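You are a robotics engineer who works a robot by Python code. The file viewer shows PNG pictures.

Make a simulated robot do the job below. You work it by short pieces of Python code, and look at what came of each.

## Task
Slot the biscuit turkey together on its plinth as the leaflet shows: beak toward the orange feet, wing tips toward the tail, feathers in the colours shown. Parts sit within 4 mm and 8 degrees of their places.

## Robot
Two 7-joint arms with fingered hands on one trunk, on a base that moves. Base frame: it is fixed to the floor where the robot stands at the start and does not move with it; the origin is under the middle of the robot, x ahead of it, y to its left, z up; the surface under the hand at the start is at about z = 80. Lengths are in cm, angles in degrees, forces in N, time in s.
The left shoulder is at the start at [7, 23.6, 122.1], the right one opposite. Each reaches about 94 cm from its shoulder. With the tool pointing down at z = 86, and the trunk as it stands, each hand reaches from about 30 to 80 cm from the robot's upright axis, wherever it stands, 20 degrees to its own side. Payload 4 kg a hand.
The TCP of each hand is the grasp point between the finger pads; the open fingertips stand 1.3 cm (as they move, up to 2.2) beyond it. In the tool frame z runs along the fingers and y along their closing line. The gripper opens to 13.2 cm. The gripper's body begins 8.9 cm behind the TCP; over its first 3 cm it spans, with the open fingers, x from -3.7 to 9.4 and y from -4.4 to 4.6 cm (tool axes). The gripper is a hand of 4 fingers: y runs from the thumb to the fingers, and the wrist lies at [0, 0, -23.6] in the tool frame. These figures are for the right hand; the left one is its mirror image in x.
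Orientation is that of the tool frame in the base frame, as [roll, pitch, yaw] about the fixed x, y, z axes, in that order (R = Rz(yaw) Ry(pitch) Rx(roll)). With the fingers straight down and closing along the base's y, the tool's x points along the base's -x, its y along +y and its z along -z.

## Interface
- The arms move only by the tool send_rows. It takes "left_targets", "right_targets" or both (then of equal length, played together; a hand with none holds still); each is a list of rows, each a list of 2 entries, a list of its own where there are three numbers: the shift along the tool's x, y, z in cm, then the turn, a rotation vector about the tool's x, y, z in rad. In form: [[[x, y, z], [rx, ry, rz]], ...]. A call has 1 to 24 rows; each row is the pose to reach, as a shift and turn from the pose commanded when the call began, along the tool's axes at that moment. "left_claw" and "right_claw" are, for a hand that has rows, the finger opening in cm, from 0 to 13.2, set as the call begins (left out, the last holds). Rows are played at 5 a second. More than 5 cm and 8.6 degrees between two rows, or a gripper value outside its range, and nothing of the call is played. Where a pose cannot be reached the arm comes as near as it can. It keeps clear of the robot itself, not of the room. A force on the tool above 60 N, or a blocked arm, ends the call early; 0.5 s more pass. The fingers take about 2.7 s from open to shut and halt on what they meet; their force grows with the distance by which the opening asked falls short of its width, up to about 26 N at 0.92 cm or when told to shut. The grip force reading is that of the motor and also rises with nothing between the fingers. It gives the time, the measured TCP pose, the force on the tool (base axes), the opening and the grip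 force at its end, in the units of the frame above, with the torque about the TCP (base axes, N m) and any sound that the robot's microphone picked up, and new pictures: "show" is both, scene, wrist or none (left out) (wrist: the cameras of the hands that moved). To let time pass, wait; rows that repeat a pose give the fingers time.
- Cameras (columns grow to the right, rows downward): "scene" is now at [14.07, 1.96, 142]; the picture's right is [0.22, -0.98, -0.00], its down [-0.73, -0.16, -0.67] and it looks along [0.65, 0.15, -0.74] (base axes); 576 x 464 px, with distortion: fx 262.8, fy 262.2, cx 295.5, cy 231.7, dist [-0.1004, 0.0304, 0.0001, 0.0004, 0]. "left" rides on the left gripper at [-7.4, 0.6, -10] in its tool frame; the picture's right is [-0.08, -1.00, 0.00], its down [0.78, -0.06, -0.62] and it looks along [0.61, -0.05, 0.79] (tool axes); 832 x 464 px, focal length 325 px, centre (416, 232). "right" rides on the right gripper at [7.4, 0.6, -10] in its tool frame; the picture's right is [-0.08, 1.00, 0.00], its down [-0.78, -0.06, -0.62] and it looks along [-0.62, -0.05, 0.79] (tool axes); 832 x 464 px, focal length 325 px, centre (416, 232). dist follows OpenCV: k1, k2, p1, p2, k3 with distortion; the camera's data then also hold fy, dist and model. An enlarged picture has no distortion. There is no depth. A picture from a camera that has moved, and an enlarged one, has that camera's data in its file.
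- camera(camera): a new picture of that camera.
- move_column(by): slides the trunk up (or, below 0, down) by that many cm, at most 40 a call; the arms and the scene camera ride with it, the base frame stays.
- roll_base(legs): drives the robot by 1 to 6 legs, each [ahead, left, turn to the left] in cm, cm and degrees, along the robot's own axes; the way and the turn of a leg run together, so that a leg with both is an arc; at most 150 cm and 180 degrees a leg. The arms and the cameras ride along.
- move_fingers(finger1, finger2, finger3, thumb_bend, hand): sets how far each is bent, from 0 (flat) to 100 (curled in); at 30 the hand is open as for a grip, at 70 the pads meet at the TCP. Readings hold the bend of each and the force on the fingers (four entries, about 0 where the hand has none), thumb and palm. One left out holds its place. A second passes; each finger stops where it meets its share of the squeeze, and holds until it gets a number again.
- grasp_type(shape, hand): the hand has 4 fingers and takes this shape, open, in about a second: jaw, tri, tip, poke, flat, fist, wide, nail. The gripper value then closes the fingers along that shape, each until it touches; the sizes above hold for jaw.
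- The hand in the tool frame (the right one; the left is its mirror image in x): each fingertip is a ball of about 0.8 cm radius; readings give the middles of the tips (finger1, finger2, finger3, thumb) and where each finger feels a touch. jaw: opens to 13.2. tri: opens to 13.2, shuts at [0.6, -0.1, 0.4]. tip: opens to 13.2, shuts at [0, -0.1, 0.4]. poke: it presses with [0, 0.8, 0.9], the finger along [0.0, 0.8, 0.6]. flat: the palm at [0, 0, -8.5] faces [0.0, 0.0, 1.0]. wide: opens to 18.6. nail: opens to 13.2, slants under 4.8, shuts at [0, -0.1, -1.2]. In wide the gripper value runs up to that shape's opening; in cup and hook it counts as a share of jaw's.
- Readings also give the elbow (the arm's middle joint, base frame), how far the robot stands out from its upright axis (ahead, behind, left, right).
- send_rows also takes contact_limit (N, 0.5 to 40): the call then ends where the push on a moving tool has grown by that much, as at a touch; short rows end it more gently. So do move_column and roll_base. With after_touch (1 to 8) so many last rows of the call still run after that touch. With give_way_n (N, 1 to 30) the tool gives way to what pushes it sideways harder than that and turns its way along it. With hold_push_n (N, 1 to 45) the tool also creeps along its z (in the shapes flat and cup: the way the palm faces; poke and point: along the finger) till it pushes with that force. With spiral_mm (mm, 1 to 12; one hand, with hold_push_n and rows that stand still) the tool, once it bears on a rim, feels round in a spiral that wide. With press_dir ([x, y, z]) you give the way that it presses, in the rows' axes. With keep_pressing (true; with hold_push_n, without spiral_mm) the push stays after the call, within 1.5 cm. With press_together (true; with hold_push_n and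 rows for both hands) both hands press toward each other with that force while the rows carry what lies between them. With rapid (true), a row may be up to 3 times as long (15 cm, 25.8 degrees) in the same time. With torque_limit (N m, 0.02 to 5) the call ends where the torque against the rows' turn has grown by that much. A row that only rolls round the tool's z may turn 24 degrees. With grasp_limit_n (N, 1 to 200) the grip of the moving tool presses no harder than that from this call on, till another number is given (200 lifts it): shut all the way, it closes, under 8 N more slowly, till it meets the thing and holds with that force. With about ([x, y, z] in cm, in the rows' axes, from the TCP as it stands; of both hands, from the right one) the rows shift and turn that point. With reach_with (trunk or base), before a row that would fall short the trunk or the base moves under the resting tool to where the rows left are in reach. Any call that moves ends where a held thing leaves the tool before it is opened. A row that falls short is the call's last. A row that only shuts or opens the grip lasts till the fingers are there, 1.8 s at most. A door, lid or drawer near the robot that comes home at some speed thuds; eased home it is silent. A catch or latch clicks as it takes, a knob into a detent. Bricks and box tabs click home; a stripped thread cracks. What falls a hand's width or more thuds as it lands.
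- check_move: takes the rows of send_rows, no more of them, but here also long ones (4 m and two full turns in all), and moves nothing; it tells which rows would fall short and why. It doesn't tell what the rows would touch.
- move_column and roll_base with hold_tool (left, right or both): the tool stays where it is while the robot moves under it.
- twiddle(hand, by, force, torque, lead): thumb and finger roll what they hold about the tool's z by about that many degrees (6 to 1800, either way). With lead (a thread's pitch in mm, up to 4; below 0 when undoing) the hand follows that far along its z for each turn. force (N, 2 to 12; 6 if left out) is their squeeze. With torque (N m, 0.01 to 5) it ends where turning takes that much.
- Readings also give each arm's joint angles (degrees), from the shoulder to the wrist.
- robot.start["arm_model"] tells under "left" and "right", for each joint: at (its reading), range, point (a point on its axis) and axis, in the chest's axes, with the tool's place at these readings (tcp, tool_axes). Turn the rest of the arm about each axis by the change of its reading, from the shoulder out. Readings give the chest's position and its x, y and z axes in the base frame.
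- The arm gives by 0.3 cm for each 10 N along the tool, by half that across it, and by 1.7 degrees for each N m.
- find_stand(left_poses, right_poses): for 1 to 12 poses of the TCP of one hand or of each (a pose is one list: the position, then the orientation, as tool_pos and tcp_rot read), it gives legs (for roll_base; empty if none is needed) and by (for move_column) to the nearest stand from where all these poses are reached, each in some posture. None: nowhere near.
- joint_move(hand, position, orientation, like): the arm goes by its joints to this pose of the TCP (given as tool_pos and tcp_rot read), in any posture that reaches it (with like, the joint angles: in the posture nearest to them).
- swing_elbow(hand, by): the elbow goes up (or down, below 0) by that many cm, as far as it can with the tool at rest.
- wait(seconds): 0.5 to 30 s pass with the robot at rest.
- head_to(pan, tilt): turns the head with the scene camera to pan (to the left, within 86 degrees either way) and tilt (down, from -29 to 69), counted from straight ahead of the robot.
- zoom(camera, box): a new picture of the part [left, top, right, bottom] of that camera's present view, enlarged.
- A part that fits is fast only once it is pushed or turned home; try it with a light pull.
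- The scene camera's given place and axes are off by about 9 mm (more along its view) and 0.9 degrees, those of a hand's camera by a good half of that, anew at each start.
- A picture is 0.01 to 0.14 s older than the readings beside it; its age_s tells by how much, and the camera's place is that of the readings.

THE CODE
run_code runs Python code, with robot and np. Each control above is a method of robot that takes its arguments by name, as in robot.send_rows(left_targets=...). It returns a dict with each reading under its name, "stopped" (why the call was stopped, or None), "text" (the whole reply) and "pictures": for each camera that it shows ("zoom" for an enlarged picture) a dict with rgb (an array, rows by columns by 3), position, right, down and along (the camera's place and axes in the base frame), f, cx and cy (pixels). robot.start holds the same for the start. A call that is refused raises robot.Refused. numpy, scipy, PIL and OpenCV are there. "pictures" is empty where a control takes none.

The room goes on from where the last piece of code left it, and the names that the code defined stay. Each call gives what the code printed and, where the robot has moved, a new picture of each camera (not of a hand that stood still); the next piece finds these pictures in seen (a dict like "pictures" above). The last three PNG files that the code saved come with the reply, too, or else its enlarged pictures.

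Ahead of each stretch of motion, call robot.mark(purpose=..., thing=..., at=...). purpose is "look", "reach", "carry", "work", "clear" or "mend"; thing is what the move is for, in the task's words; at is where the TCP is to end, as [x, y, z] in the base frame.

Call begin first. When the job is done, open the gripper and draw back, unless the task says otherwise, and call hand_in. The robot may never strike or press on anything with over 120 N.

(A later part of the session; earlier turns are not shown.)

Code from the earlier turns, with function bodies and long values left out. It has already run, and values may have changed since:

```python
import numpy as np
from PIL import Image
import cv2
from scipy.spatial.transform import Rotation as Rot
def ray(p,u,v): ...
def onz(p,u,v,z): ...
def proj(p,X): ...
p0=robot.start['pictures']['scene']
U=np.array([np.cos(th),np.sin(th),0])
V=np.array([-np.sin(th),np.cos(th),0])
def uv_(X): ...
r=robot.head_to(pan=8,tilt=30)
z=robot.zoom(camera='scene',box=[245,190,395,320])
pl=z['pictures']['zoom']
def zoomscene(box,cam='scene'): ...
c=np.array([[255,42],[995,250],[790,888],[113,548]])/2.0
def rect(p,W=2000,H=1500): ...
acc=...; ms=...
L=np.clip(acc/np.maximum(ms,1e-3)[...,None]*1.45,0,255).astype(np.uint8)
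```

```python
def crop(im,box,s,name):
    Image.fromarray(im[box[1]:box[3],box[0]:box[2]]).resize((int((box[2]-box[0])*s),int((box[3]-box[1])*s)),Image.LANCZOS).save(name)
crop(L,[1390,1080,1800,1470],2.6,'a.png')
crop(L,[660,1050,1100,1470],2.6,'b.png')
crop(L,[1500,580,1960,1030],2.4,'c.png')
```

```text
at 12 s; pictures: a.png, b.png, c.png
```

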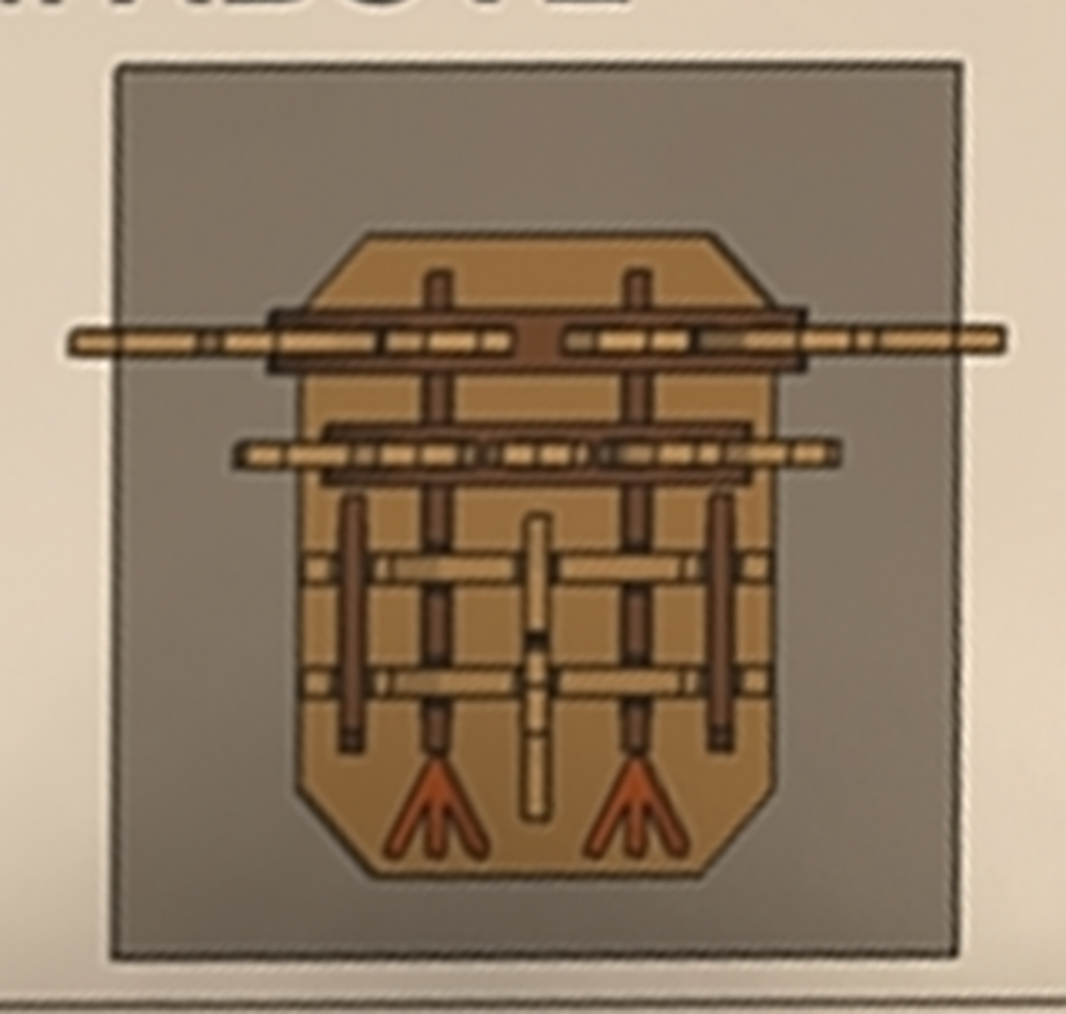

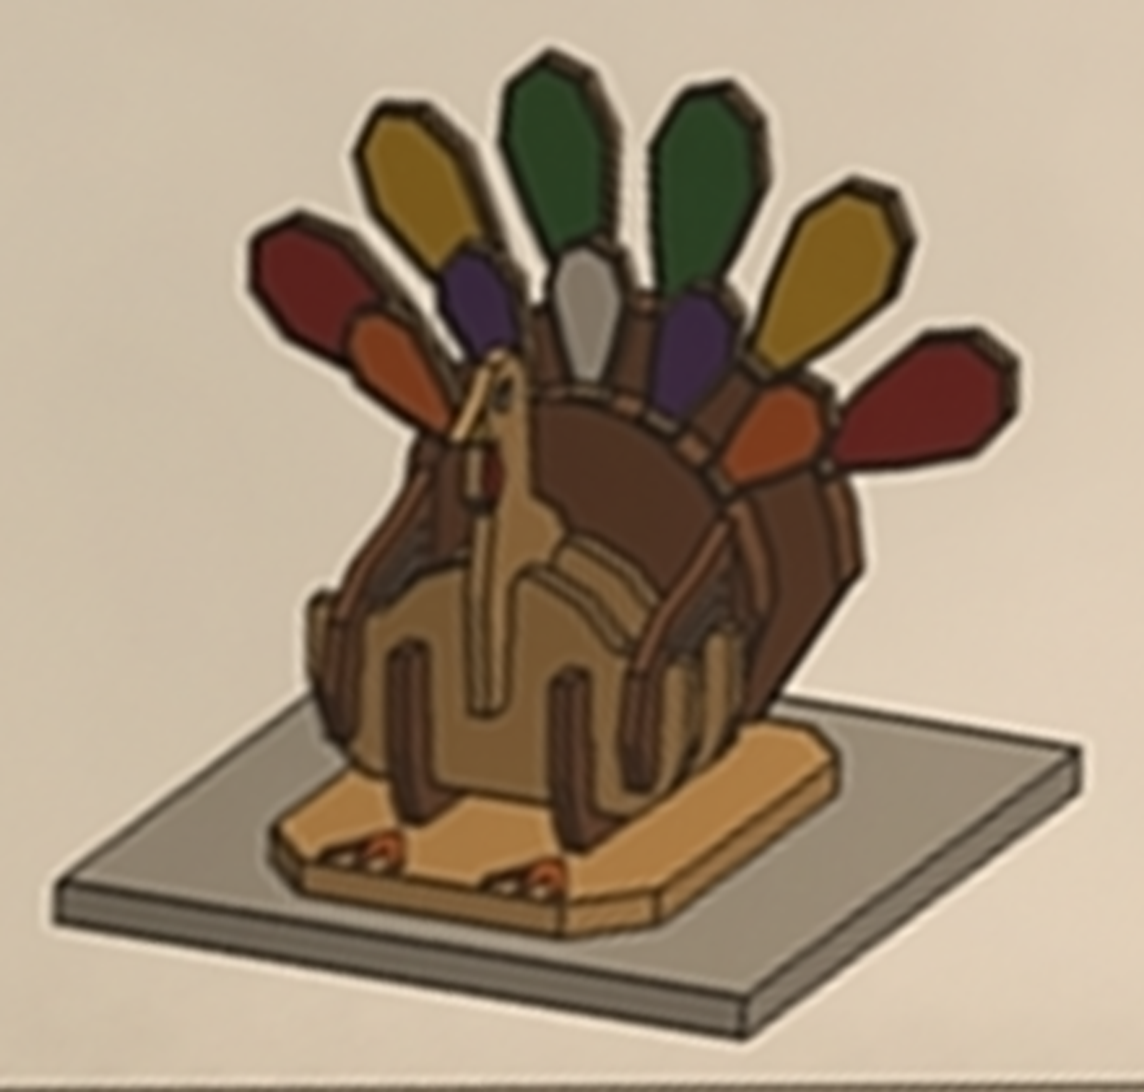

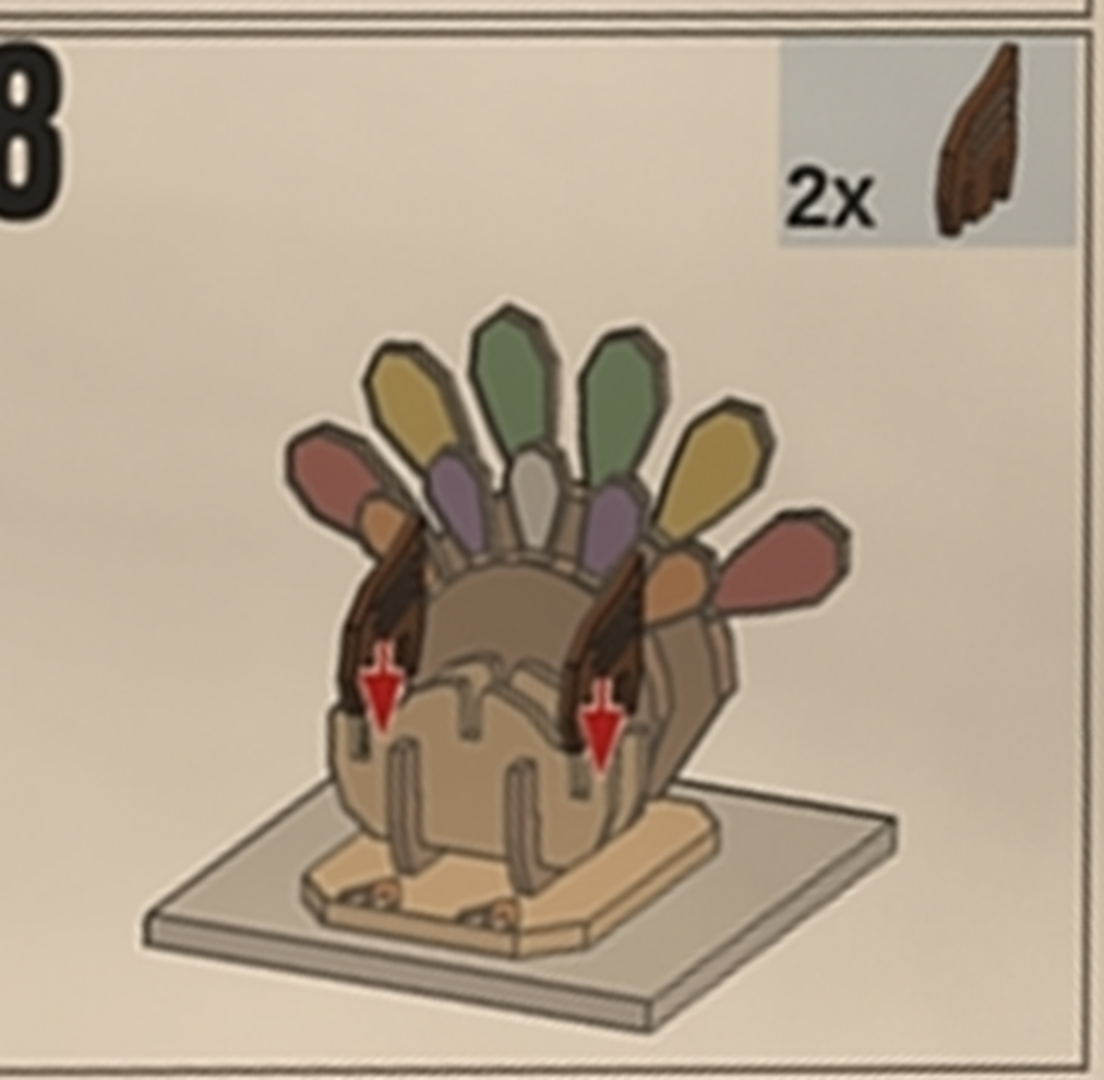

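```python
AM=robot.start['arm_model']
def fk(hand,q,full=False):
    m=AM[hand];T=np.eye(4);pts=[];axs=[]
    for i in range(7):
        a=np.array(m['axis'][i],float);a/=np.linalg.norm(a);p=np.array(m['point'][i],float)
        pts.append(T[:3,:3]@p+T[:3,3]);axs.append(T[:3,:3]@a)
        ang=np.radians(q[i]-m['at'][i]);K=np.array([[0,-a[2],a[1]],[a[2],0,-a[0]],[-a[1],a[0],0]])
        R=np.eye(3)+np.sin(ang)*K+(1-np.cos(ang))*K@K
        M=np.eye(4);M[:3,:3]=R;M[:3,3]=p-R@p;T=T@M
    P=T[:3,:3]@np.array(m['tcp'])+T[:3,3];R=T[:3,:3]@np.array(m['tool_axes']).T
    if full: return P,R,np.array(pts),np.array(axs)
    return P,R
def ik(hand,P,R,q0,it=80,margin=3):
    rg=np.array(AM[hand]['range']);lo=rg[:,0]+margin;hi=rg[:,1]-margin;mid=rg.mean(1);half=(hi-lo)/2
    q=np.clip(np.array(q0,float),lo,hi)
    for k in range(it):
        p,r,pts,axs=fk(hand,q,True)
        e=np.r_[(P-p),30*Rot.from_matrix(R@r.T).as_rotvec()]
        if np.linalg.norm(e)<0.02: break
        J=np.vstack([np.cross(axs,p-pts).T,30*axs.T])
        w=np.ones(7)
        for _ in range(3):
            Jw=J*w
            dq=np.degrees(Jw.T@np.linalg.solve(Jw@Jw.T+1.0*np.eye(6),e))
            bad=((q<=lo+1e-6)&(dq<0))|((q>=hi-1e-6)&(dq>0))
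            if not bad.any():break
            w[bad]=0
        dq*=min(1,15/np.abs(dq).max()) if np.abs(dq).max()>0 else 1
        q=np.clip(q+dq,lo,hi)
    return q,np.linalg.norm(e)
for h in ['left','right']:
    print(fk(h,robot.start[h+'_joint angles']))
    P,R,pts,axs=fk(h,np.zeros(7),True);print(P,R,pts,axs,sep='\n')
parts0=dict(fanL=(293,199),fanS=(341,197),head=(381,194),side1=(291,215),side2=(336,211),wing1=(379,209),Y1=(286,235),G1=(309,233),R1=(333,231),R2=(357,229),Y2=(380,227),G2=(403,225),rib1=(296,255),rib2=(348,251),wing2=(396,248),W=(304,279),O1=(332,277),P1=(359,274),O2=(385,271),P2=(411,268))
for n,uv in parts0.items(): print(n,uv_(onz(p0,*uv,80.6)))
pp={'position': np.array([ 14.07,   1.96, 142.  ]), 'right': np.array([ 2.198e-01, -9.756e-01, -6.000e-04]), 'down': np.array([-0.7255, -0.163 , -0.6687]), 'along': np.array([ 0.6522,  0.1474, -0.7436]), 'f': 1316.0, 'cx': 754.1, 'cy': 278.2}
for uv in [(219,259),(262,151),(301,260),(337,152)]: print(uv_(onz(pp,*uv,82.5)))
for uv in [(64,340),(418,345),(480,107)]: print(uv_(onz(pp,*uv,81.2)))
```

```text
(array([ 42.36,  22.25, -10.76]), array([[-1.  , -0.  ,  0.01],
       [-0.  ,  1.  , -0.  ],
       [-0.01, -0.  , -1.  ]]))
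[  6.9   23.54 -94.19]
[[ 0.  1.  0.]
 [ 1. -0.  0.]
 [ 0.  0. -1.]]
[[  6.57  16.2    0.05]
 [  6.58  23.53   0.04]
 [  6.6   23.53 -10.37]
 [  9.82  23.54 -34.68]
 [  6.79  23.53 -62.71]
 [  6.82  23.54 -70.56]
 [  6.84  23.54 -76.06]]
[[ 0. -1. -0.]
 [ 1.  0.  0.]
 [-0. -0.  1.]
 [ 0. -1. -0.]
 [ 1. -0.  0.]
 [-0. -1. -0.]
 [-0. -0.  1.]]
(array([ 56.14, -22.29, -15.72]), array([[-1.  ,  0.  ,  0.01],
       [ 0.  ,  1.  , -0.  ],
       [-0.01, -0.  , -1.  ]]))
[  6.9  -23.55 -94.19]
[[ 0.  1.  0.]
 [ 1. -0.  0.]
 [ 0.  0. -1.]]
[[  6.57 -16.25   0.05]
 [  6.57 -23.57   0.05]
 [  6.61 -23.57 -10.38]
 [  9.83 -23.57 -34.68]
 [  6.79 -23.55 -62.7 ]
 [  6.81 -23.55 -70.55]
 [  6.83 -23.55 -76.05]]
[[ 0. -1. -0.]
 [-1.  0. -0.]
 [ 0.  0. -1.]
 [-0. -1. -0.]
 [-1.  0. -0.]
 [-0. -1. -0.]
 [ 0.  0. -1.]]
fanL [ 84.37 -10.32  80.6 ]
fanS [ 83.45 -27.53  80.6 ]
head [ 83.49 -42.62  80.6 ]
side1 [76.38 -8.75 80.6 ]
side2 [ 76.51 -24.11  80.6 ]
wing1 [ 75.79 -39.17  80.6 ]
Y1 [67.72 -6.26 80.6 ]
G1 [ 67.7  -13.48  80.6 ]
R1 [ 67.63 -21.14  80.6 ]
R2 [ 67.56 -28.95  80.6 ]
Y2 [ 67.53 -36.65  80.6 ]
G2 [ 67.5  -44.59  80.6 ]
rib1 [59.65 -8.41 80.6 ]
rib2 [ 59.25 -23.86  80.6 ]
wing2 [ 58.56 -38.66  80.6 ]
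W [51.31 -9.59 80.6 ]
O1 [ 51.   -17.27  80.6 ]
P1 [ 51.01 -24.91  80.6 ]
O2 [ 51.03 -32.48  80.6 ]
P2 [ 51.02 -40.32  80.6 ]
[72.55 23.41 82.5 ]
[82.26 22.05 82.5 ]
[71.87 18.38 82.5 ]
[81.57 17.08 82.5 ]
[68.18 32.16 81.2 ]
[65.28 11.18 81.2 ]
[86.59  7.94 81.2 ]
at 12 s; pictures: none, as the robot has not moved
```

```python
def onplane(p,u,v,P0,n):
    d=ray(p,u,v);o=np.array(p['position']);return o+d*((P0-o)@n)/(d@n)
for n,uv,uu in [('fanL',(294,170),85.3),('fanS',(342,171),84.6),('head',(381,168.5),84.5),('side',(291,200),77.4),('Y1',(286,212),68.6),('rib',(296,239),60.4),('W',(304,262),52.2),('wing2',(410,235),59.5)]:
    print(n,uv_(onplane(p0,*uv,uu*U,U)))
def W_(u,v,z): return u*U+v*V+np.array([0,0,z])
def Rtool(yv,tilt_in=0,tilt_out=0):
    # yv: horizontal closing dir (tool y); tool z down; tilt_in about y (deg), tilt_out about x
    y=np.array(yv,float);y/=np.linalg.norm(y);zz=np.array([0,0,-1.]);x=np.cross(y,zz)
    R=np.stack([x,y,zz],1)
    return R@Rot.from_euler('y',tilt_in,degrees=True).as_matrix()@Rot.from_euler('x',tilt_out,degrees=True).as_matrix()
pa=np.radians(11.5);A=np.array([np.cos(pa),np.sin(pa),0]);B=np.array([-np.sin(pa),np.cos(pa),0]);C0=W_(77,20.2,0)
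Z=np.array([0,0,1.])
def poses(sg):
    L=[]
    for n,(u,v,z) in dict(side1=(77,-9,85),side2=(77,-24,85),fanL=(85,-10,89),fanS=(85,-27.5,88),head=(85,-43,87),Y1=(68.5,-6,88),G2=(68.5,-45,88),W=(52,-10,85),O1=(52,-17,85),P1=(52,-25,85),P2=(52,-40,85),rib1=(60,-8,85),wing2=(59.5,-39,85)).items():
        L.append((n,W_(u,v,z),Rtool(sg*U)))
    L.append(('Wup',W_(52,-10,100),Rtool(sg*U)))
    L.append(('pfan',C0+4.3*A+Z*99,Rtool(sg*A)))
    L.append(('pfL',C0+4.3*A+Z*99+B*11,Rtool(sg*A,-28*sg*-1)))
    L.append(('pfR',C0+4.3*A+Z*99-B*11,Rtool(sg*A,28*sg*-1)))
    L.append(('prib',C0-4.3*A+Z*90,Rtool(sg*A)))
    L.append(('pside+',C0+Z*87,Rtool(B)))
    L.append(('pside-',C0+Z*87,Rtool(-B)))
    return L
print(Rtool(-A,-28)[:,2],B)
def tochest(P,R,bu,bv,hd,zc):
    o=W_(bu,bv,zc);Rb=Rot.from_euler('z',19.5+hd,degrees=True).as_matrix()
    return Rb.T@(P-o)-np.array([0.45,0,0]),Rb.T@R
def solve(hand,P,R):
    best=None
    for j7 in [0,-120,120]:
        q0=np.array(AM[hand]['at']);q0[6]=j7;q0[4]=-50;q0[0]=100
        q,e=ik(hand,P,R,q0,it=40)
        if best is None or e<best[1]: best=(q,e)
        if e<0.05:break
    return best
import time
t0=time.time()
for hand,st in [('left',(10,-22,-30,122)),('left',(12,-27,-20,125)),('right',(10,10,30,122))]:
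    print(hand,st)
    for n,P,R in poses(-1):
        q,e=solve(hand,*tochest(P,R,*st));print('  ',n,np.round(q),round(e,2))
print(time.time()-t0)
```

```text
fanL [ 85.3  -10.84  92.22]
fanS [ 84.6  -26.83  91.05]
head [ 84.5  -40.4   91.19]
side [77.4  -8.94 86.32]
Y1 [68.6  -6.59 89.62]
rib [60.4  -8.5  86.92]
W [52.2  -9.56 87.31]
wing2 [ 59.5  -42.09  85.03]
[-0.09  0.46 -0.88] [-0.2   0.98  0.  ]
left (10, -22, -30, 122)
   side1 [ 112.   59. -134.   92.  -65.   10.  -29.] 0.0
   side2 [ 106.   38. -129.   83.  -62.   16.  -15.] 0.0
   fanL [ 111.   48. -135.   70.  -66.   23.  -39.] 0.01
   fanS [ 103.   24. -135.   54.  -63.   32.  -26.] 0.0
   head [  97.    2. -144.   35.  -53.   48.  -12.] 3.07
   Y1 [ 120.   73. -132.  113.  -75.    3.  -23.] 0.0
   G2 [ 104.   10. -124.   71.  -64.   23.    3.] 0.0
   W [  88.   75. -103.  141.  -81.  -11.    5.] 0.63
   O1 [ 108.   56. -126.  139.  -68.   -9.   18.] 0.01
   P1 [ 106.   40. -122.  131.  -66.   -5.   27.] 0.01
   P2 [ 103.   16. -117.  108.  -64.    5.   30.] 0.0
   rib1 [ 115.   76. -131.  129.  -73.   -5.  -10.] 0.01
   wing2 [ 103.   21. -120.   99.  -63.    9.   18.] 0.0
   Wup [ 152.   68. -139.  141.  -81.   24.    5.] 3.25
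   pfan [-30. 115.   5.  63. -76.  31. -83.] 0.0
   pfL [ 126.   70. -144.   51.  -81.   -7.  -92.] 2.78
   pfR [-29. 111.   6.  66. -69.  54. -78.] 0.02
   prib [ 41.  98. -51.  84. -81.   7. -80.] 0.01
   pside+ [ 132.   86. -144.   74.  -80.    4. -169.] 1.69
   pside- [ 124.   87. -134.   71.  -81.    5.    5.] 0.01
left (12, -27, -20, 125)
   side1 [ 106.   49. -133.   88.  -59.   12.  -32.] 0.01
   side2 [ 102.   29. -129.   80.  -58.   15.  -18.] 0.0
   fanL [ 105.   37. -136.   66.  -61.   25.  -40.] 0.01
   fanS [  99.   14. -135.   52.  -60.   33.  -27.] 0.01
   head [  95.   -5. -144.   36.  -50.   45.  -12.] 2.85
   Y1 [ 114.   63. -133.  109.  -67.    3.  -27.] 0.01
   G2 [ 101.    2. -123.   72.  -62.   21.    1.] 0.0
   W [ 106.   65. -132.  138.  -67.  -15.   -2.] 0.0
   O1 [ 103.   49. -128.  136.  -64.  -13.   11.] 0.0
   P1 [ 101.   33. -123.  129.  -63.   -9.   21.] 0.0
   P2 [  99.    9. -118.  108.  -62.    1.   27.] 0.0
   rib1 [ 110.   66. -133.  124.  -65.   -7.  -16.] 0.0
   wing2 [ 100.   13. -120.   99.  -61.    6.   15.] 0.0
   Wup [ 133.   67. -126.  141.  -81.   17.    0.] 2.58
   pfan [ 122.   61. -144.   53.  -79.   27.  -91.] 0.0
   pfL [ 119.   61. -144.   54.  -76.   -1.  -88.] 0.01
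   pfR [ 119.   62. -143.   54.  -74.   55.  -88.] 0.0
   prib [ 129.   81. -144.   77.  -76.    9.  -84.] 0.0
   pside+ [ 115.   71. -144.   68.  -64.   18. -169.] 0.82
   pside- [ 115.   70. -144.   67.  -65.   19.    9.] 0.01
right (10, 10, 30, 122)
   side1 [ 117.   65. -140.   92.  -65.   10.  -36.] 0.0
   side2 [ 124.   82. -142.   82.  -73.    7.  -61.] 0.0
   fanL [ 116.   54. -143.   71.  -65.   24.  -45.] 0.0
   fanS [ 114.   66. -144.   54.  -69.   26.  -71.] 0.0
   head [  97.   65. -144.   26.  -64.   44.  -91.] 2.42
   Y1 [ 123.   73. -135.  113.  -74.    3.  -23.] 0.0
   G2 [ 59. 104. -77.  72. -76.  12. -90.] 0.01
   W [  96.   94. -111.  141.  -81.  -11.  -14.] 0.86
   O1 [  89.  109. -104.  140.  -81.  -11.  -30.] 0.0
   P1 [  87.  121. -101.  132.  -79.   -8.  -50.] 0.0
   P2 [ 83. 130. -99. 110. -75.  -1. -81.] 0.0
   rib1 [ 120.   84. -135.  128.  -77.   -6.  -18.] 0.0
   wing2 [ 85. 118. -98. 100. -77.   0. -78.] 0.01
   Wup [ 152.   66. -144.  141.  -81.   22.    5.] 7.82
   pfan [ 115.   21. -133.   62.  -72.   36.  -14.] 0.0
   pfL [ 108.   33. -117.   70.  -49.   25.   -5.] 0.01
   pfR [ 118.   19. -144.   72.  -81.   32.  -15.] 4.05
   prib [ 109.   28. -125.   85.  -66.   19.    4.] 0.0
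   pside+ [  97.   29. -112.   70.  -75.   12.   80.] 0.01
   pside- [ 112.   21. -144.   77.  -49.   29.  -84.] 0.0
1.8415484428405762
at 12 s; pictures: none, as the robot has not moved
```

```python
print('leg foot',uv_(onz(p0,378,358,0)))
ps=seen['scene'];plft=seen['left']
print({a:b for a,b in plft.items() if a!='rgb'})
def poses(sg):
    L=[]
    for n,(u,v,z) in dict(side1=(77.4,-9,85),side2=(77.4,-24,85),fanL=(85.3,-10.5,90),fanS=(84.6,-27,89),head=(84.5,-41,88),Y1=(68.5,-6.5,88),G2=(68.5,-44,88),W=(52,-9.6,86),O1=(52,-17,86),P2=(52,-40,86),rib1=(60.4,-8.5,85),wing2=(59.5,-39,84)).items():
        L.append((n,W_(u,v,z),Rtool(sg*U)))
    L.append(('Wup',W_(53,-8,98),Rtool(sg*U)))
    L.append(('pfan',C0+4.3*A+Z*99,Rtool(sg*A)))
    L.append(('pfL',C0+4.3*A+Z*99+B*11,Rtool(sg*A,-28*sg)))
    L.append(('pfR',C0+4.3*A+Z*99-B*11,Rtool(sg*A,28*sg)))
    L.append(('prib',C0-4.3*A+Z*90,Rtool(sg*A)))
    L.append(('pside-',C0+Z*87,Rtool(-B)))
    return L
for hand,st in [('left',(12,-22,-25,122)),('left',(12,-22,-25,132)),('left',(12,-24,-20,118)),('left',(12,-20,-30,128))]:
    print(hand,st)
    for n,P,R in poses(-1):
        q,e=solve(hand,*tochest(P,R,*st));print('  ',n,np.round(q),round(e,2))
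```

```text
leg foot [ 48.03 -49.87   0.  ]
{'position': array([ -1.59, 119.07, 121.03]), 'right': array([ 0.77, -0.64, -0.  ]), 'down': array([-0.5 , -0.61,  0.62]), 'along': array([-0.39, -0.48, -0.78]), 'f': 324.8, 'cx': 416.0, 'cy': 232.0, 'age_s': 0.025}
left (12, -22, -25, 122)
   side1 [ 110.   52. -132.   92.  -63.   11.  -27.] 0.0
   side2 [ 105.   31. -128.   82.  -61.   17.  -14.] 0.0
   fanL [ 111.   40. -134.   70.  -66.   25.  -36.] 0.0
   fanS [ 104.   18. -133.   57.  -63.   32.  -24.] 0.0
   head [  90.  -10. -144.   15.  -68.   53.  -28.] 2.03
   Y1 [ 117.   65. -131.  114.  -71.    4.  -19.] 0.0
   G2 [ 104.    4. -123.   71.  -64.   23.    4.] 0.0
   W [  92.   68. -105.  141.  -81.   -8.    8.] 1.16
   O1 [ 108.   47. -123.  139.  -68.   -7.   22.] 0.01
   P2 [ 104.    9. -115.  107.  -64.    7.   31.] 0.01
   rib1 [ 113.   66. -130.  128.  -69.   -4.   -6.] 0.0
   wing2 [ 102.   13. -119.   97.  -62.    9.   18.] 0.0
   Wup [ 138.   67. -129.  141.  -81.   19.    4.] 2.94
   pfan [-35. 119.  10.  69. -73.  32. -78.] 0.01
   pfL [-63. 115.  -5.  26. -10.  94. -53.] 1.41
   pfR [ 126.   53. -144.   87.  -81.    2.  -48.] 5.31
   prib [  7.  96. -17.  87. -81.   7. -77.] 0.01
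   pside- [ 104.   83. -114.   74.  -81.    4.    9.] 0.0
left (12, -22, -25, 132)
   side1 [  97.   48. -134.   84.  -52.    8.  -27.] 0.0
   side2 [  93.   27. -130.   74.  -53.   13.  -15.] 0.02
   fanL [  99.   38. -135.   65.  -56.   22.  -34.] 0.01
   fanS [  93.   16. -135.   50.  -56.   29.  -23.] 0.01
   head [  88.   -3. -144.   32.  -48.   43.  -10.] 3.07
   Y1 [ 104.   61. -134.  108.  -58.   -2.  -21.] 0.01
   G2 [  93.    1. -126.   64.  -58.   18.    2.] 0.01
   W [  95.   59. -134.  133.  -58.  -23.    1.] 0.0
   O1 [  94.   43. -130.  129.  -58.  -19.   14.] 0.0
   P2 [  92.    6. -121.   98.  -59.   -2.   26.] 0.0
   rib1 [  98.   60. -134.  119.  -55.  -13.  -12.] 0.0
   wing2 [  91.   10. -123.   88.  -57.    2.   13.] 0.02
   Wup [ 101.   71. -111.  141.  -81.   -4.    4.] 1.35
   pfan [ 122.   71. -144.   66.  -73.   19.  -80.] 0.0
   pfL [  73.   66. -144.    8.   14.   96.  -34.] 2.24
   pfR [ 116.   51. -144.   88.  -79.   -1.  -42.] 0.0
   prib [ 119.   87. -141.   83.  -68.    4.  -77.] 0.02
   pside- [ 102.   76. -135.   72.  -58.   13.   15.] 0.01
left (12, -24, -20, 118)
   side1 [ 113.   46. -131.   89.  -66.   16.  -29.] 0.0
   side2 [ 108.   26. -128.   80.  -64.   21.  -16.] 0.0
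   fanL [ 113.   33. -135.   65.  -68.   30.  -39.] 0.01
   fanS [ 107.   12. -135.   52.  -65.   38.  -28.] 0.01
   head [ 103.   -6. -144.   39.  -54.   51.  -12.] 2.9
   Y1 [ 121.   59. -129.  112.  -74.   10.  -21.] 0.0
   G2 [ 108.   -0. -122.   70.  -65.   28.    1.] 0.0
   W [ 105.   64. -110.  141.  -81.    1.    6.] 1.27
   O1 [ 114.   46. -120.  140.  -70.    1.   20.] 0.0
   P2 [ 108.    7. -112.  108.  -66.   12.   30.] 0.01
   rib1 [ 117.   62. -128.  128.  -72.    2.   -8.] 0.0
   wing2 [ 106.   10. -117.   98.  -64.   13.   17.] 0.0
   Wup [ 145.   63. -128.  141.  -81.   26.    2.] 1.55
   pfan [ 131.   60. -144.   60.  -81.   25.  -85.] 3.16
   pfL [ 115.   56. -144.   23.  -80.   66. -111.] 14.82
   pfR [ 129.   47. -144.   86.  -81.    6.  -51.] 5.14
   prib [-24. 108.   9.  85. -76.  17. -76.] 0.02
   pside- [ 127.   71. -144.   72.  -76.   16.   10.] 0.0
left (12, -20, -30, 128)
   side1 [ 103.   56. -134.   91.  -57.    7.  -25.] 0.01
   side2 [  99.   35. -129.   81.  -57.   12.  -12.] 0.0
   fanL [ 105.   46. -134.   73.  -61.   20.  -33.] 0.0
   fanS [  99.   24. -133.   59.  -59.   27.  -21.] 0.0
   head [  84.   -6. -144.   12.  -63.   50.  -25.] 1.56
   Y1 [ 111.   69. -133.  114.  -65.   -2.  -18.] 0.0
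   G2 [  98.    7. -125.   70.  -61.   18.    5.] 0.0
   W [ 101.   65. -132.  140.  -65.  -20.    9.] 0.0
   O1 [  99.   48. -128.  135.  -63.  -16.   21.] 0.0
   P2 [  97.   11. -119.  103.  -62.    1.   31.] 0.0
   rib1 [ 104.   68. -133.  126.  -62.  -12.   -7.] 0.0
   wing2 [  95.   15. -122.   93.  -59.    3.   18.] 0.01
   Wup [ 121.   73. -124.  141.  -81.    6.    6.] 3.42
   pfan [-28. 107.   9.  73. -74.  20. -77.] 0.0
   pfL [-63. 107.  -8.  30.   9.  89. -39.] 0.93
   pfR [ 121.   59. -144.   89.  -81.   -3.  -44.] 3.71
   prib [ 104.   98. -114.   88.  -80.   -2.  -78.] 0.0
   pside- [ 110.   88. -130.   78.  -71.    5.   12.] 0.0
at 12 s; pictures: none, as the robot has not moved
```

```python
def feas(hand,P,R,margin=6):
    best=9
    for j7,j2 in [(0,40),(-90,70),(90,40)]:
        q0=np.array([100,j2,-125,80,-55,10,j7],float)
        q,e=ik(hand,P,R,q0,it=30,margin=margin)
        if e<0.1 and q[0]>40: return True
    return False
t0=time.time()
PS=poses(-1)
for hand,grid in [('left',[(12,bv,hd) for bv in (-30,-22,-14,-6) for hd in (-45,-30,-15)]),('right',[(12,bv,hd) for bv in (5,15,25) for hd in (15,30,45)])]:
    for st in grid:
        out=[]
        for n,P,R in PS:
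            ok=[zc for zc in (122,134,144) if feas(hand,*tochest(P,R,*st,zc))]
            if len(ok)<3: out.append(n+':'+''.join({122:'l',134:'m',144:'h'}[o] for o in ok))
        print(hand,st,' '.join(out))
print(time.time()-t0)
```

```text
left (12, -30, -45) fanL:mh W:mh O1:h Wup:h pfan:mh pfL: pfR:h
left (12, -30, -30) head:lm Y1:mh W:mh O1:mh Wup:h pfan:mh pfL: pfR:h pside-:mh
left (12, -30, -15) fanS:lm head: W:mh Wup:mh pfan:mh pfL: pfR:mh
left (12, -22, -45) side1:mh fanL:mh W:h O1:mh rib1:mh Wup: pfan:mh pfL: pfR:h
left (12, -22, -30) head: W:mh O1:mh Wup:h pfan:mh pfL: pfR:h pside-:mh
left (12, -22, -15) fanS:l head: G2:l Wup:mh pfan:mh pfL: pfR:mh
left (12, -14, -45) head:l Y1:mh W:mh O1:mh rib1:mh Wup: pfan:mh pfL: pfR:h
left (12, -14, -30) fanS:lm head: G2:lm W:mh Wup:h pfan:mh pfL: pfR:h prib:mh pside-:mh
left (12, -14, -15) side2:lm fanL:lm fanS: head: G2: wing2:lm pfL: pfR:mh
left (12, -6, -45) head: G2:lm W:mh Wup:h pfan:mh pfL:h pfR:h
left (12, -6, -30) side2:lm fanS: head: G2: wing2:lm Wup:mh pfan:mh pfL:mh pfR:h prib:mh
left (12, -6, -15) side2: fanL: fanS: head: G2: P2: wing2: pfL:mh pfR:mh
right (12, 5, 15) head:l O1:mh Wup:mh pfan: pfL: pside-:l
right (12, 5, 30) W:mh O1:mh Wup:h pfL:
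right (12, 5, 45) fanL:mh W:mh O1:mh P2:m rib1:mh Wup: pfL:
right (12, 15, 15) fanS:lm head: W:mh O1:mh Wup:mh pfL:
right (12, 15, 30) side2:mh head: Y1:mh W:mh O1:mh Wup:h pfL:
right (12, 15, 45) fanL:mh head:l W:mh O1:mh Wup:h pfL:
right (12, 25, 15) fanL:lm fanS: head: G2:lm Wup:h pfL:
right (12, 25, 30) side2:mh fanS:m head: G2:m wing2:lm Wup:mh pfL:
right (12, 25, 45) side2:lm fanS:m head: G2:l W:mh O1:m wing2:lm Wup:mh pfan:mh pfL: prib:mh
17.412873029708862
at 12 s; pictures: none, as the robot has not moved
```

```python
def leg(cur,tgt):
    x,y,h=cur;X,Y,H=tgt;dh=np.radians(H-h);c,s=np.cos(np.radians(h)),np.sin(np.radians(h))
    d=np.array([c*(X-x)+s*(Y-y),-s*(X-x)+c*(Y-y)])
    if abs(dh)<1e-4: return [float(d[0]),float(d[1]),0.]
    Vm=np.array([[np.sin(dh),-(1-np.cos(dh))],[1-np.cos(dh),np.sin(dh)]])/dh
    a=np.linalg.solve(Vm,d);return [float(a[0]),float(a[1]),float(H-h)]
def stand(u,v,hd): p=W_(u,v,0);return [p[0],p[1],19.5+hd]
cur=r['robot x, y, heading']
lg=leg(cur,stand(8,16,-3));print(lg)
robot.mark(purpose='look',thing='plinth',at=[37,52,111])
r=robot.roll_base(legs=[lg]);print(r['stopped'],r['robot x, y, heading'],stand(8,16,-3))
r=robot.head_to(pan=-8,tilt=42)
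```

```text
[-6.465500871655839, -54.53191172657382, -29.4]
None [1.33, 18.42, 15.3] [np.float64(2.200222180997093), np.float64(17.752718731345023), 16.5]
at 16 s; pictures: scene, right, left
```

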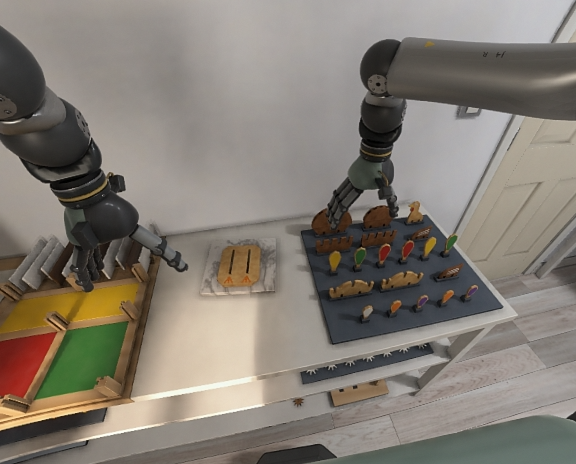

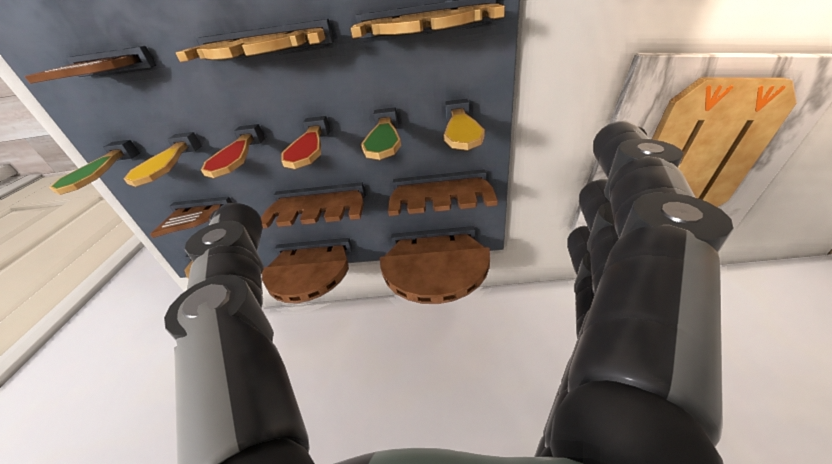

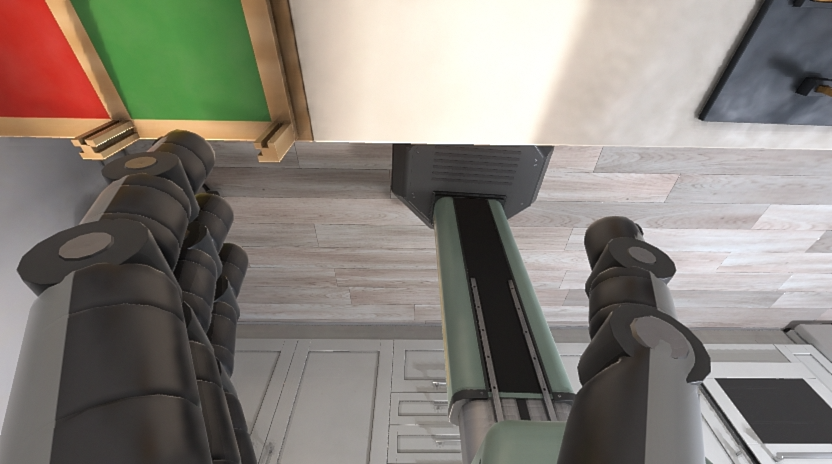

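```python
import pickle, os
DB={}
def snap(cam,box,name,show=None):
    z=robot.zoom(camera=cam,box=[int(round(b)) for b in box]);p=z['pictures']['zoom'];p['cam']=cam;p['state']={k:v for k,v in last.items() if k not in('pictures','text')}
    DB[name]=p
    if show: Image.fromarray(p['rgb']).resize((int(p['rgb'].shape[1]*show),int(p['rgb'].shape[0]*show)),Image.LANCZOS).save(name+'.png')
    return p
last=r
t0=time.time()
snap('scene',[195,225,291,302],'s1_pl',2)
snap('scene',[305,195,401,272],'s1_a',2)
snap('right',[250,150,510,310],'r1_a',1.5)
print(time.time()-t0,DB['r1_a']['rgb'].shape,DB['r1_a']['f'])
```

```text
4.158982276916504 (464, 832, 3) 942.0
at 16 s; pictures: s1_pl.png, s1_a.png, r1_a.png
```

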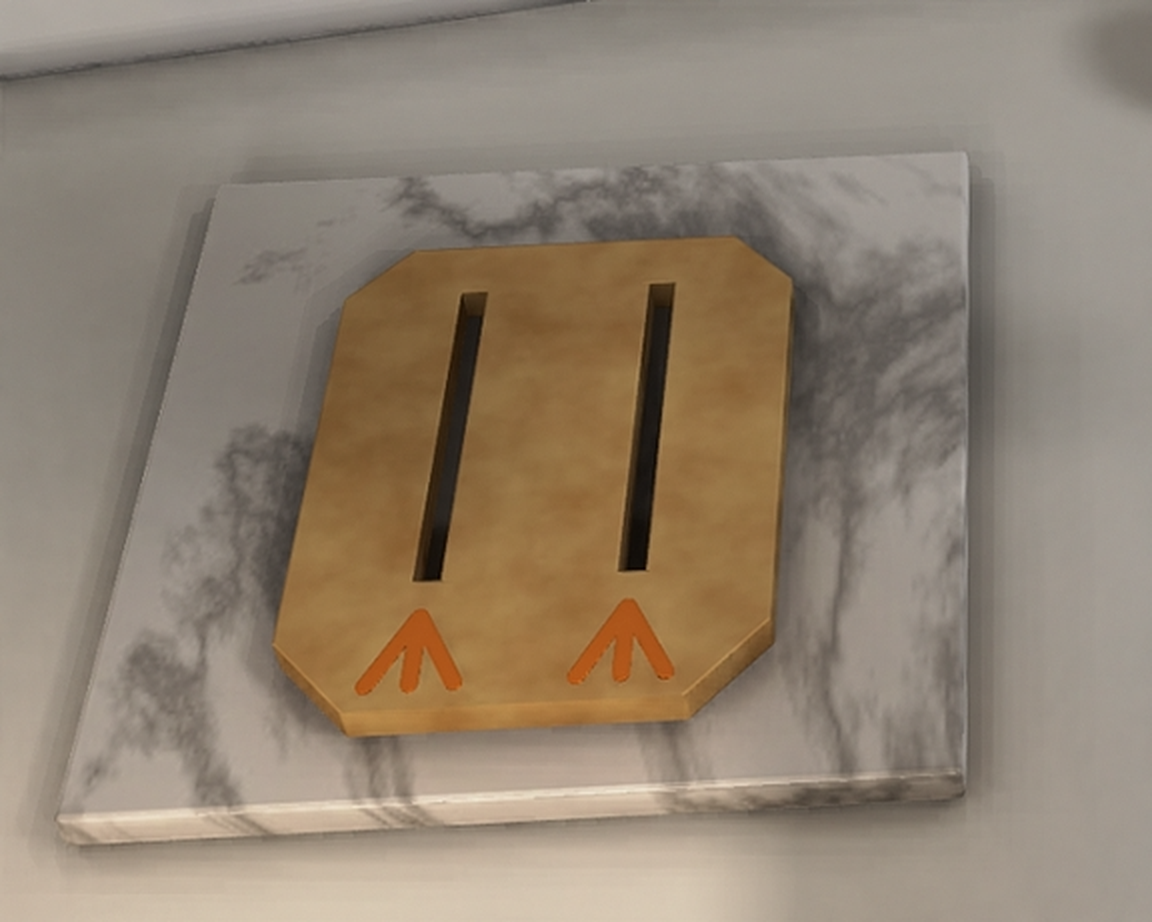

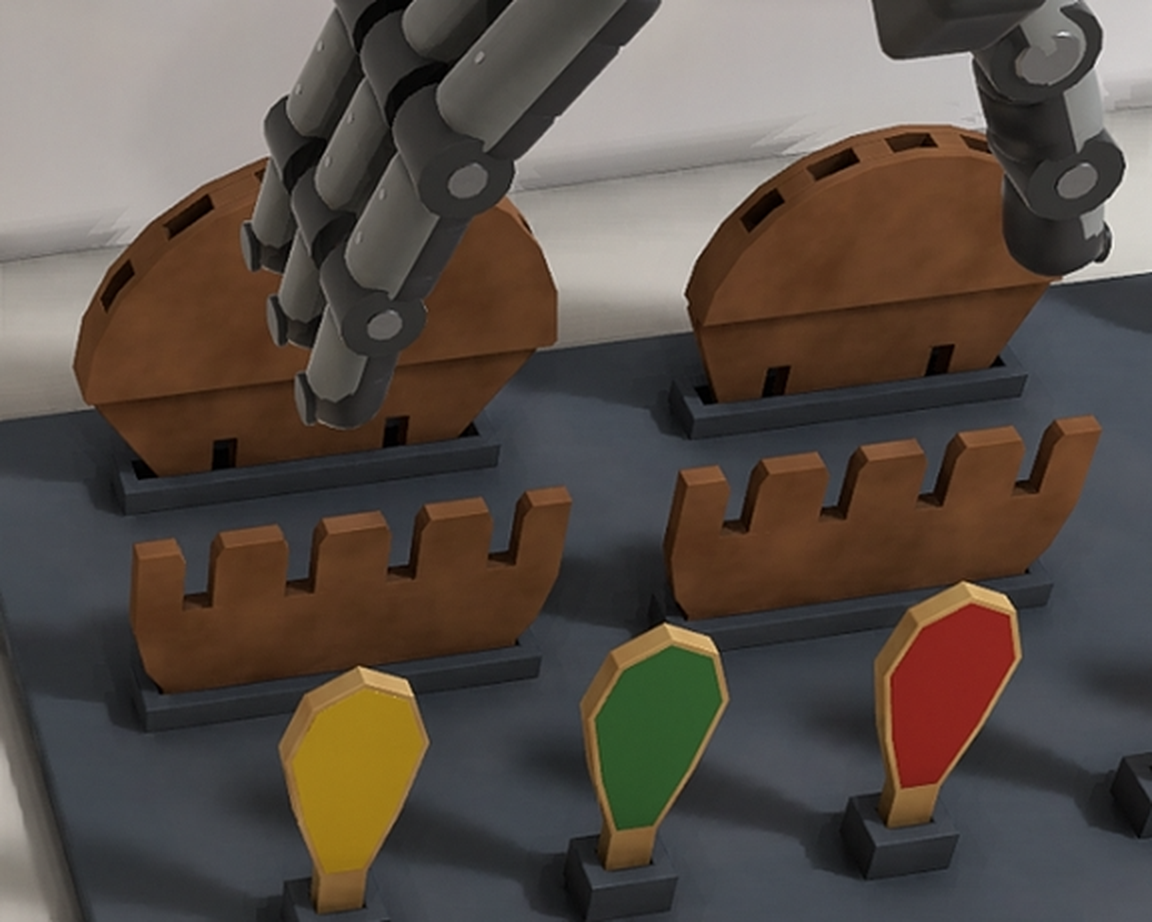

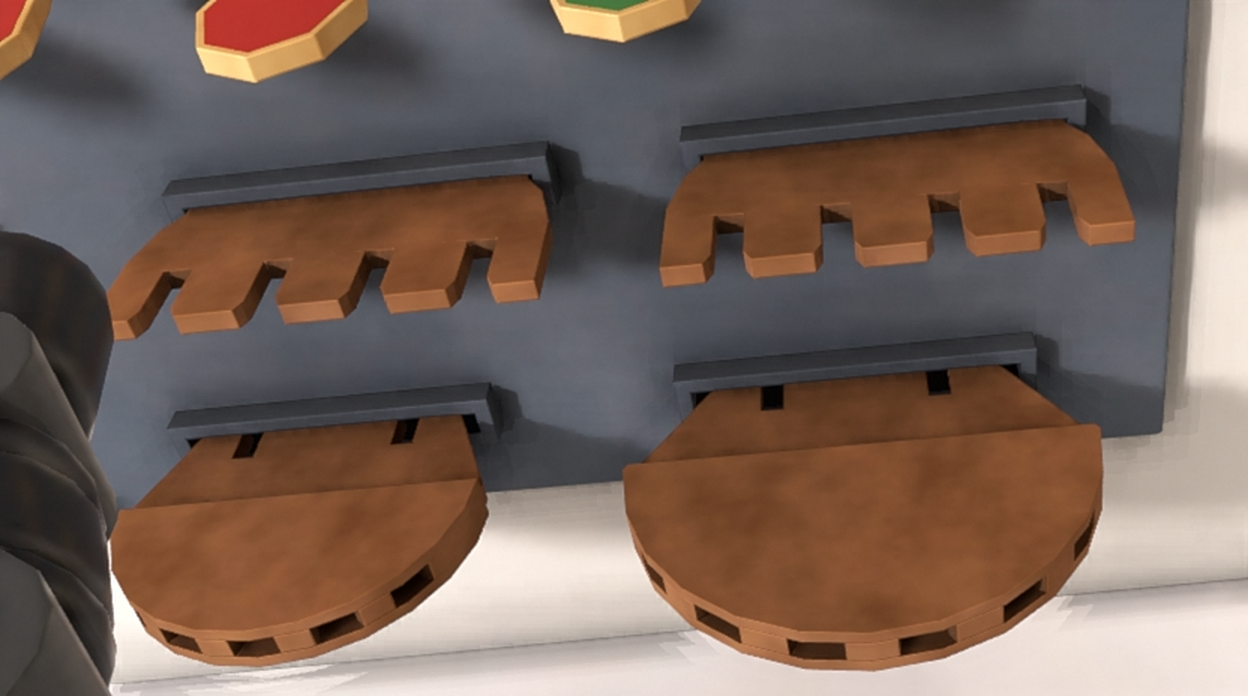

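```python
def mosaic(cam,box,name,mag=5,save=None):
    W,H=(576,464) if cam=='scene' else (832,464)
    tw,thh=W/mag,H/mag
    nx=max(1,int(np.ceil((box[2]-box[0]-tw)/(tw*0.85)))+1);ny=max(1,int(np.ceil((box[3]-box[1]-thh)/(thh*0.85)))+1)
    xs=np.linspace(box[0],max(box[0],box[2]-tw),nx);ys=np.linspace(box[1],max(box[1],box[3]-thh),ny)
    ps=[]
    for y in ys:
        for x in xs:
            x0=min(max(x,0),W-tw);y0=min(max(y,0),H-thh)
            ps.append(robot.zoom(camera=cam,box=[int(round(x0)),int(round(y0)),min(W,int(round(x0+tw))),min(H,int(round(y0+thh)))])['pictures']['zoom'])
    f=max(p['f'] for p in ps)
    ex=np.array([[(-p['cx'])/p['f'],(-p['cy'])/p['f'],(p['rgb'].shape[1]-p['cx'])/p['f'],(p['rgb'].shape[0]-p['cy'])/p['f']] for p in ps])
    cx=-ex[:,0].min()*f;cy=-ex[:,1].min()*f;w=int(ex[:,2].max()*f+cx);h=int(ex[:,3].max()*f+cy)
    acc=np.zeros((h,w,3),np.float32);ms=np.zeros((h,w),np.float32)
    for p in ps:
        s=f/p['f'];M=np.float32([[s,0,cx-s*p['cx']+0.5*(s-1)],[0,s,cy-s*p['cy']+0.5*(s-1)]])
        hh,ww=p['rgb'].shape[:2]
        wt=np.minimum.outer(np.minimum(np.arange(hh)+1,hh-np.arange(hh)),np.minimum(np.arange(ww)+1,ww-np.arange(ww))).astype(np.float32)**2
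        m=cv2.warpAffine(wt,M,(w,h));acc+=cv2.warpAffine(p['rgb'].astype(np.float32),M,(w,h),flags=cv2.INTER_CUBIC,borderMode=cv2.BORDER_REPLICATE)*m[...,None];ms+=m
    o=dict(ps[0]);o.update(rgb=np.clip(acc/np.maximum(ms,1e-6)[...,None],0,255).astype(np.uint8),f=f,cx=cx,cy=cy,cam=cam,state={k:v for k,v in last.items() if k not in('pictures','text')})
    DB[name]=o
    if save: Image.fromarray(o['rgb']).resize((int(w*save),int(h*save)),Image.LANCZOS).save(name+'.png')
    return o
mosaic('scene',[300,195,510,350],'s1_mat',5.5,1.2)
mosaic('right',[150,0,530,310],'r1_mat',4,1)
mosaic('right',[620,40,832,220],'r1_pl',4,1)
for n in ['s1_mat','r1_mat','r1_pl']: print(DB[n]['rgb'].shape,DB[n]['f'])
```

```text
(911, 1216, 3) 1410.4
(1240, 1520, 3) 1299.2
(720, 848, 3) 1299.2
at 16 s; pictures: s1_mat.png, r1_mat.png, r1_pl.png
```

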